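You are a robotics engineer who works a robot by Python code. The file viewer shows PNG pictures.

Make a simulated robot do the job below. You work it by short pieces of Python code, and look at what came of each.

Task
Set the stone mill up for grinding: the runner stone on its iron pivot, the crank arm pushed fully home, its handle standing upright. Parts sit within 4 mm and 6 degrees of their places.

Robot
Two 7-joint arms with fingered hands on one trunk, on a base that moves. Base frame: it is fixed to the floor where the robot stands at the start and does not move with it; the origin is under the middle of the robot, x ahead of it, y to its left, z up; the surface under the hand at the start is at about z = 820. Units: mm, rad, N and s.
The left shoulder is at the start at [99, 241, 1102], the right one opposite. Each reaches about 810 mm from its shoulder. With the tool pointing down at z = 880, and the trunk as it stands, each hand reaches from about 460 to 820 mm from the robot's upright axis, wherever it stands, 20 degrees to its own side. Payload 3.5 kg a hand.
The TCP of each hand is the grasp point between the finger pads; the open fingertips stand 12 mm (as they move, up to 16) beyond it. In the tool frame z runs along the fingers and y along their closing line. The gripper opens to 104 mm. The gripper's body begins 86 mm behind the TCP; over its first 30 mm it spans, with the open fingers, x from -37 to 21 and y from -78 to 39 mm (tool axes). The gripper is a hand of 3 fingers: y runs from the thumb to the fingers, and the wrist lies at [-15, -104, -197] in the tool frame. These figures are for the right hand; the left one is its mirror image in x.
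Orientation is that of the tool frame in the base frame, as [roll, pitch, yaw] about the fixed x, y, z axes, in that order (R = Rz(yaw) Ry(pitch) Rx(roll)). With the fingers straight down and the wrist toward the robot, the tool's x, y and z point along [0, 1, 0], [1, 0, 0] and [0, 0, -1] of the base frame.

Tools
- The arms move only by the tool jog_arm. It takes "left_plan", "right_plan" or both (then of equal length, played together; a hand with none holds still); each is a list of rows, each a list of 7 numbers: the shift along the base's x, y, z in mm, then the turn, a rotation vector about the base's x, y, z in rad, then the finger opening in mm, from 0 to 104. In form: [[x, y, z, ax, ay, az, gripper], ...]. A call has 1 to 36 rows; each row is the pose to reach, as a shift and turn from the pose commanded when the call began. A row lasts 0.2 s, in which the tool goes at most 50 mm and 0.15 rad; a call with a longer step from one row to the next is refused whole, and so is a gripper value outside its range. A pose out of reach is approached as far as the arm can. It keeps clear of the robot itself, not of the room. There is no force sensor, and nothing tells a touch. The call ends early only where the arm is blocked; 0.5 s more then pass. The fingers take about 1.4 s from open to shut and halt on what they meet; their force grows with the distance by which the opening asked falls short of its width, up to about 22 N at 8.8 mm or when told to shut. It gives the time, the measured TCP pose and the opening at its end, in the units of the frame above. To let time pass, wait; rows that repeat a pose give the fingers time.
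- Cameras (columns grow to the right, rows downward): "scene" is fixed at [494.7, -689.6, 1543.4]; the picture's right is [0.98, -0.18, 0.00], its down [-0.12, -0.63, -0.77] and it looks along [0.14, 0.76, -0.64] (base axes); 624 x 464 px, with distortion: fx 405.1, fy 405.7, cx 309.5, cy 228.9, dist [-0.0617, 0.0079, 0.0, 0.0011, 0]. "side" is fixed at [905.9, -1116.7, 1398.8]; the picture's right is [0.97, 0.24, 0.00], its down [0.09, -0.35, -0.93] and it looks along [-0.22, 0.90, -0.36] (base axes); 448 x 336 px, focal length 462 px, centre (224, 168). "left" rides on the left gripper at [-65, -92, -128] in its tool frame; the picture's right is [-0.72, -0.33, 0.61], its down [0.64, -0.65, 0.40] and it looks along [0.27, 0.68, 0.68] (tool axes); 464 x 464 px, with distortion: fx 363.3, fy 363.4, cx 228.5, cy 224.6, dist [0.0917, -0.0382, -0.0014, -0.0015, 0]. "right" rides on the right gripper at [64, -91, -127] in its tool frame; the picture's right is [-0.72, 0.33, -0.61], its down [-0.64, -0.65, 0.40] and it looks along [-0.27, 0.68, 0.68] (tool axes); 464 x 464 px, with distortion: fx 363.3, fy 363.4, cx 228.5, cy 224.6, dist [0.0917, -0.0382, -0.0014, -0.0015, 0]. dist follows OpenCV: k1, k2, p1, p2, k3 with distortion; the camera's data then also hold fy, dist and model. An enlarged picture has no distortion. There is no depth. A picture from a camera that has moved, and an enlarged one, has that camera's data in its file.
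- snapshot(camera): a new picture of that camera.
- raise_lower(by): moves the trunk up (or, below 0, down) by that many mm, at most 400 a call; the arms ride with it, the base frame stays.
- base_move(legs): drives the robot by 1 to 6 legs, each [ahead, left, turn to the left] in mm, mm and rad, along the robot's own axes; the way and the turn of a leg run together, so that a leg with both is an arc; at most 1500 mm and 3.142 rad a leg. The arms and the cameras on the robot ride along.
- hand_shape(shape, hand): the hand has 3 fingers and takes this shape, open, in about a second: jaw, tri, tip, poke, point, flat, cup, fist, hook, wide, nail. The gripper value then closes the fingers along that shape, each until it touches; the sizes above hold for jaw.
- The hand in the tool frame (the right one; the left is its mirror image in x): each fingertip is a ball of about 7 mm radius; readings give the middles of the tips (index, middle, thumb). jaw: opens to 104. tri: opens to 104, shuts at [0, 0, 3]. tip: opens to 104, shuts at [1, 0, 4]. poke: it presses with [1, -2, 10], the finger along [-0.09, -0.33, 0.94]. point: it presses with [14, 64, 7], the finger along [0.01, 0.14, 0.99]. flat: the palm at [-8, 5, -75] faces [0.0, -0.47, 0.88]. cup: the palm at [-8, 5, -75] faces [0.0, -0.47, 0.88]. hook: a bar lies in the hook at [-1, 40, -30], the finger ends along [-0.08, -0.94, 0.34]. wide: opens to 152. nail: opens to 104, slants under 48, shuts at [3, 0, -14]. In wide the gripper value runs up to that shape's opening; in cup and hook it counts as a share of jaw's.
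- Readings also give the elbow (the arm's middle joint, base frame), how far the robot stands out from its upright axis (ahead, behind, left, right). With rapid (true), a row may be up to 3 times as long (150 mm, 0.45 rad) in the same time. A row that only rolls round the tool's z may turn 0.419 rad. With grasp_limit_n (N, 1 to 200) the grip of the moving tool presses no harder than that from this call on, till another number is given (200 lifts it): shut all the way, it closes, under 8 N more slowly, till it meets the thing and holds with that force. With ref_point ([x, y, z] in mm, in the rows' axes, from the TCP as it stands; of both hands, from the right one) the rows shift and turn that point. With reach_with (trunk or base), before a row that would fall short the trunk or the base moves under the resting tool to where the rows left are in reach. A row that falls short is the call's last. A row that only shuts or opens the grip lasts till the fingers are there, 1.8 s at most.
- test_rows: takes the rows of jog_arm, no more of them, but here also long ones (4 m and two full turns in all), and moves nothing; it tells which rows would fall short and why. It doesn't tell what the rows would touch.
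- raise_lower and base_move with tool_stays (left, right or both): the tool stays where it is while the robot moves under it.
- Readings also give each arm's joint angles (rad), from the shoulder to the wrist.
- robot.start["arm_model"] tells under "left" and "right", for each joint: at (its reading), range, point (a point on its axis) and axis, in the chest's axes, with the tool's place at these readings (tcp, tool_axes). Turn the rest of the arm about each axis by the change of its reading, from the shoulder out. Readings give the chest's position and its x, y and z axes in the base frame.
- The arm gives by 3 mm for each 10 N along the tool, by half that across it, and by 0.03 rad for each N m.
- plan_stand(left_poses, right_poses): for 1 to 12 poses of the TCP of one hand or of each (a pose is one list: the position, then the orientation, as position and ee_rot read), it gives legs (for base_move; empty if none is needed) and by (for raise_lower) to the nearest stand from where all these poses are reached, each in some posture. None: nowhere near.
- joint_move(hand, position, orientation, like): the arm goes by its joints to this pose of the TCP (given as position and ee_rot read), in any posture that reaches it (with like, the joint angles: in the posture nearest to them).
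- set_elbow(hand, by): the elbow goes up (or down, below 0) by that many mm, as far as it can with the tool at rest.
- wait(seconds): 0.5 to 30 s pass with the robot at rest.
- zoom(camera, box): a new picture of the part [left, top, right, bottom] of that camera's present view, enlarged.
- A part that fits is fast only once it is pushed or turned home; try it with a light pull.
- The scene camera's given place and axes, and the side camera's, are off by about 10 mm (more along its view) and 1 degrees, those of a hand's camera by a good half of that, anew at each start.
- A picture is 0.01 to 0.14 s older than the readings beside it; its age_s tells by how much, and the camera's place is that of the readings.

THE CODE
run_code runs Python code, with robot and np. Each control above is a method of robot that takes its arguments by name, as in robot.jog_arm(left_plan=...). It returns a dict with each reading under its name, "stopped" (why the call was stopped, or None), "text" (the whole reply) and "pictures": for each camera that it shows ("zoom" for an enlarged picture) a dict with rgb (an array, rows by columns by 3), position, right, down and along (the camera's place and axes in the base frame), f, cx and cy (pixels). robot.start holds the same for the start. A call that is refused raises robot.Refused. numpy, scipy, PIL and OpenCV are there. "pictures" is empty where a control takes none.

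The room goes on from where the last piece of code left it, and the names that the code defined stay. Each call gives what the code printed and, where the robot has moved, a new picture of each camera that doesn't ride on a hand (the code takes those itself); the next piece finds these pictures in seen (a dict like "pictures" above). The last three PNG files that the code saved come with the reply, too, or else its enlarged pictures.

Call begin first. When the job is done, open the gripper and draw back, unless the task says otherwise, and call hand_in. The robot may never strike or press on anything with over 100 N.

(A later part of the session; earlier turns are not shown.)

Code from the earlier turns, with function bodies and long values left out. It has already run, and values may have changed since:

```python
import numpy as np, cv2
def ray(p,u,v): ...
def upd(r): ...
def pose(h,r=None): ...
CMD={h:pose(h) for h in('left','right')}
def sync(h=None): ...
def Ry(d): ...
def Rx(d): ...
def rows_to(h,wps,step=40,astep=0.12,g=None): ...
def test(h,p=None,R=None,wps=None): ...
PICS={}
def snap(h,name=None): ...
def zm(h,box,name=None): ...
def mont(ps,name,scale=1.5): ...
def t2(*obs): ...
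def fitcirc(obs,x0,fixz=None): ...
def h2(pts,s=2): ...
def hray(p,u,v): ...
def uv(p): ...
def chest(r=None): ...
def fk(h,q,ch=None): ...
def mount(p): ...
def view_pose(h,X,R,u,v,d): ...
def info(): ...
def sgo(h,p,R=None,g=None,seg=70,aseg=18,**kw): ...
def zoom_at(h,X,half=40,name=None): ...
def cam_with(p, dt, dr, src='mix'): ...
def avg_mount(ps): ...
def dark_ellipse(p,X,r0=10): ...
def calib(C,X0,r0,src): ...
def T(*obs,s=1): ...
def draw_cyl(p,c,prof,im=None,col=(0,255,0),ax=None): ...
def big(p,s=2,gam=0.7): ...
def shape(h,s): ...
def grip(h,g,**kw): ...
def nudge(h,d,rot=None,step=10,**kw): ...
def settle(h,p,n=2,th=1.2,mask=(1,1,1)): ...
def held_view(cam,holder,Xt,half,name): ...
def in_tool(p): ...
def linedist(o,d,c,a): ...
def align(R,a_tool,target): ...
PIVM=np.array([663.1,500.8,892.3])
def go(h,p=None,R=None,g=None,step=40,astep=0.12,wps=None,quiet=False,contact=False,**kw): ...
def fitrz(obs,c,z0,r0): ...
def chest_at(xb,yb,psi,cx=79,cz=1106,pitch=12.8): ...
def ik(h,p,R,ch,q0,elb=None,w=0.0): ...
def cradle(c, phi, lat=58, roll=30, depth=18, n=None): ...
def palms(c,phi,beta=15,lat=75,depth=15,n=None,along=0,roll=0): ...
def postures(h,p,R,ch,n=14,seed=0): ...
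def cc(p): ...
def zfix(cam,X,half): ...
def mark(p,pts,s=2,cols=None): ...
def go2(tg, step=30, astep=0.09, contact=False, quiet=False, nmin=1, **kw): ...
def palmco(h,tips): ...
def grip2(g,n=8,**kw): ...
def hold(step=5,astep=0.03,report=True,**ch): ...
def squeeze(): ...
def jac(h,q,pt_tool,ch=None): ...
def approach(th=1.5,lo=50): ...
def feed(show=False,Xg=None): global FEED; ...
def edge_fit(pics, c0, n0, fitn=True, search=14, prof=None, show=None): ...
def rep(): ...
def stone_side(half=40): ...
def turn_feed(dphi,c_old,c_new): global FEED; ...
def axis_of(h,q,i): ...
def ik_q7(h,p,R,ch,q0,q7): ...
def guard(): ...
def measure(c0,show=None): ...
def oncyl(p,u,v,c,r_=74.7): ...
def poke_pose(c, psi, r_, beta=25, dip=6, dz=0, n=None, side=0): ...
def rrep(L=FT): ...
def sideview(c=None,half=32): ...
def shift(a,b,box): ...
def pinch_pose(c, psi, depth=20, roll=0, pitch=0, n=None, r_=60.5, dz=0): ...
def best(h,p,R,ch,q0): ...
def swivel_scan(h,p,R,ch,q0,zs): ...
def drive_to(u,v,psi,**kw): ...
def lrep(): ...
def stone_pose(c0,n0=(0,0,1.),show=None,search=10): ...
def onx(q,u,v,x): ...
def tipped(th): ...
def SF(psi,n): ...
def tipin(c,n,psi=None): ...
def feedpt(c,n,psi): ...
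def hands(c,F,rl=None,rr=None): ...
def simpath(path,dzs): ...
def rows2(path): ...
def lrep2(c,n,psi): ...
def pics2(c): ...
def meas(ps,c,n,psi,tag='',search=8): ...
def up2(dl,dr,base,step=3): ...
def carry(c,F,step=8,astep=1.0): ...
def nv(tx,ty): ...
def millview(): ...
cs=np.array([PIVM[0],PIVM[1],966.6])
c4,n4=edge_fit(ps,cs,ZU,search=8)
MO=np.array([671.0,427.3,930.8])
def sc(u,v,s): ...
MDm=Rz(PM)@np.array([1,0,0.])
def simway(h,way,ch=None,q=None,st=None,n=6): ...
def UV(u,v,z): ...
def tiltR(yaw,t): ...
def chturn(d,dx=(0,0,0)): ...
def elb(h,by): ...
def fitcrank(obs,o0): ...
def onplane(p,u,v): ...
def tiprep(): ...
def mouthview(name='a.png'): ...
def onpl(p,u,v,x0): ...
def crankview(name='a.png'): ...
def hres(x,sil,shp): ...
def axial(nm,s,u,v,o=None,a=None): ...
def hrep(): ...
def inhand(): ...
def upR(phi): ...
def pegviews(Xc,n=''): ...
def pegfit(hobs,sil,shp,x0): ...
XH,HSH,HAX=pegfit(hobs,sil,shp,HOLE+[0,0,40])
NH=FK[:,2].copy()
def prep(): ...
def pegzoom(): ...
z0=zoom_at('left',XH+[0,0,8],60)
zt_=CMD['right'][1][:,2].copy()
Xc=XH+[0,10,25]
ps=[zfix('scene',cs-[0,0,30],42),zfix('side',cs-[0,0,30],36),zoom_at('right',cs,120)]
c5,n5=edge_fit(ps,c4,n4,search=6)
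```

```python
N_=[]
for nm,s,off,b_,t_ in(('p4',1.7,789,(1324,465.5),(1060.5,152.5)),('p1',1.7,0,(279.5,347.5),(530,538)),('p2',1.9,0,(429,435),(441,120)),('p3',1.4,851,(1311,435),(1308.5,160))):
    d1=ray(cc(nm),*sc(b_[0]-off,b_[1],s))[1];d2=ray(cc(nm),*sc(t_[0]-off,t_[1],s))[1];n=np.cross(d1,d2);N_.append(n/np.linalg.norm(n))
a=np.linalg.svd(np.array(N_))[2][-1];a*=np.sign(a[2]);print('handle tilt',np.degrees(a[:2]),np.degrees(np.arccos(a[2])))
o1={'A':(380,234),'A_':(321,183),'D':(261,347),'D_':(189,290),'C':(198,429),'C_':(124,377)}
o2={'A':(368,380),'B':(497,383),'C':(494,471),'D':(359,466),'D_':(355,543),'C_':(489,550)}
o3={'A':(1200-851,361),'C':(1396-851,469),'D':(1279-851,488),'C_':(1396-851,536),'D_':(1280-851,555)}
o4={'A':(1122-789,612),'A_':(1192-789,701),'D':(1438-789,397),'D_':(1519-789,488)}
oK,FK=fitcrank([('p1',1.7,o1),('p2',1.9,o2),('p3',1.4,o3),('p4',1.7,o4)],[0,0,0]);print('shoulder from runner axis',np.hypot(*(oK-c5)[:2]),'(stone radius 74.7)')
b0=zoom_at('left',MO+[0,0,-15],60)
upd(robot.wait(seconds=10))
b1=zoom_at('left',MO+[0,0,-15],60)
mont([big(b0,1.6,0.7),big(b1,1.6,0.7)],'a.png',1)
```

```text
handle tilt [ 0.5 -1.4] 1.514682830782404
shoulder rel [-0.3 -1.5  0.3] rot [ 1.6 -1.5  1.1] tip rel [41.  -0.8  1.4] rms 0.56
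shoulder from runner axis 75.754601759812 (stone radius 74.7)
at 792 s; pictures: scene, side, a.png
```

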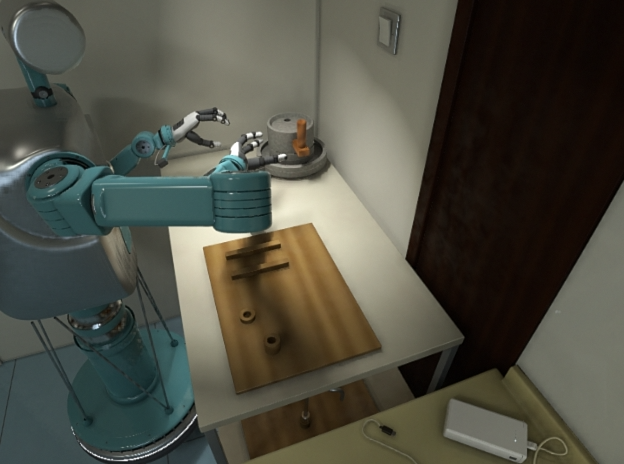

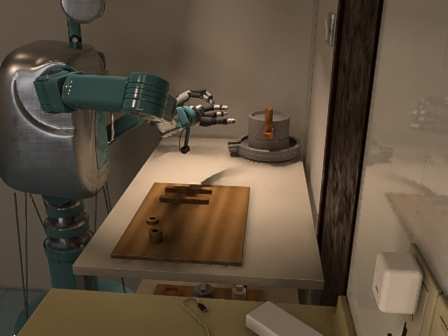

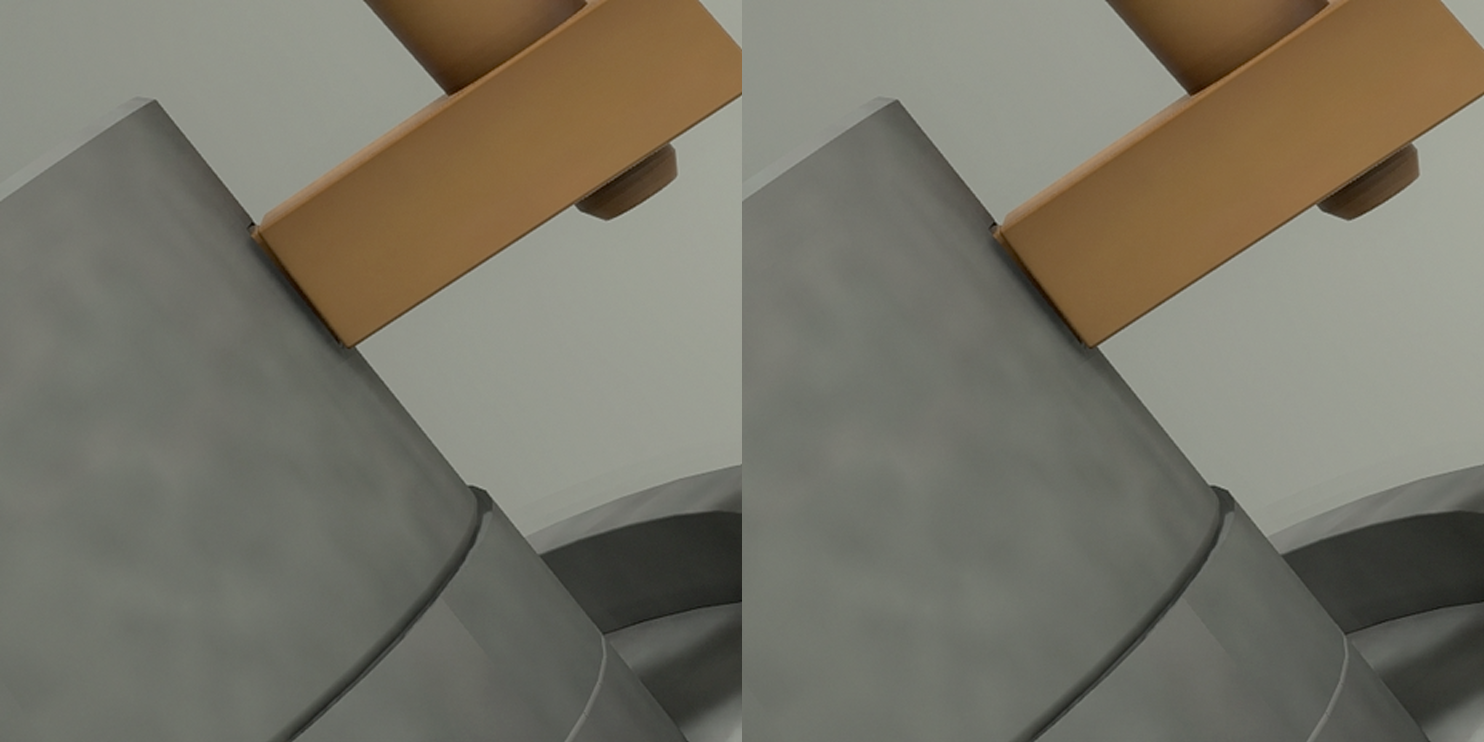

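```python
grip('left',104)
sgo('right',CMD['right'][0]+np.array([0,-70,10.]));guard();upd(robot.wait(seconds=1));info()
mont([big(zfix('scene',cs-[0,40,30],55),1.3,0.8),big(zfix('side',cs-[0,40,30],48),1.7,0.8)],'a.png',1)
```

```text
grip 104 96.6 [[-8.8, 59.3, 2.8], [8.6, 59.8, 3.0], [0.4, -60.3, 2.0]] [446.2 427.8 985.7]
right at [ 569.4  169.5 1034.9] err [-4.5 -0.9  0.7] ang [0. 0. 0.] gap 96.6
left tcp [446.3 428.1 983.7] elbow [-19.3, 375.2, 848.9] uv [ 39.6 373.6] wrist uv [285.7 384.3] [339.3 380.2] q [-0.099, 0.113, -0.068, 2.426, 0.398, -0.372, -0.25]
right tcp [ 569.5  169.7 1034.7] elbow [445.0, -267.6, 1154.5] uv [ 397.7 -333.9] wrist uv [429.5 -76.6] [462.6 -32.6] q [1.906, 1.049, -2.149, 2.393, -0.723, -0.709, 0.599]
base [42.6, 108.5, 0.344] out [535.0, 240.0, 323.0, 559.0] chest [101.2, 129.5, 1147.9] [-243.0, 511.0]
at 803 s; pictures: scene, side, a.png
```

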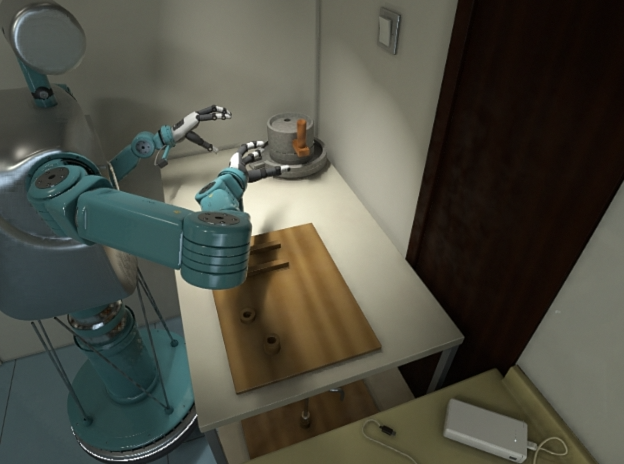

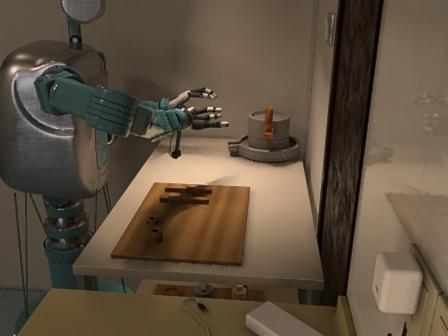

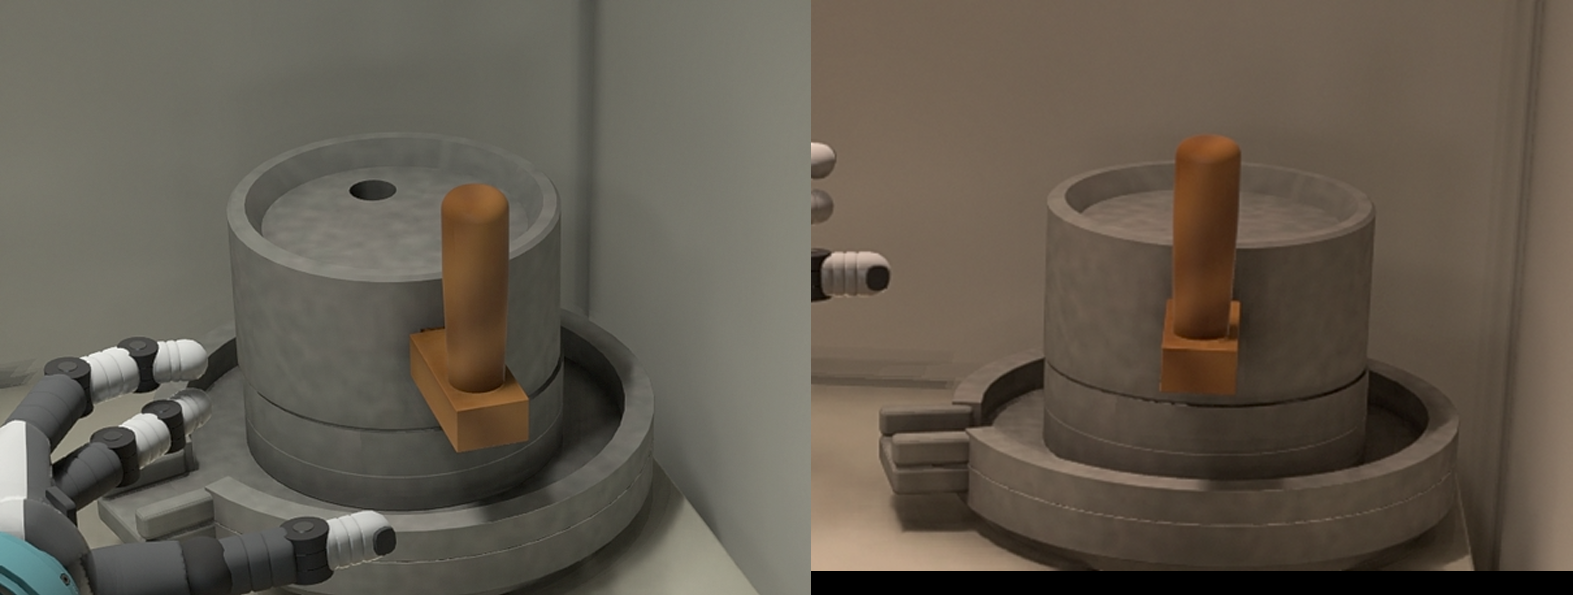

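Request:
hand_in()

```text
Handed in.
```

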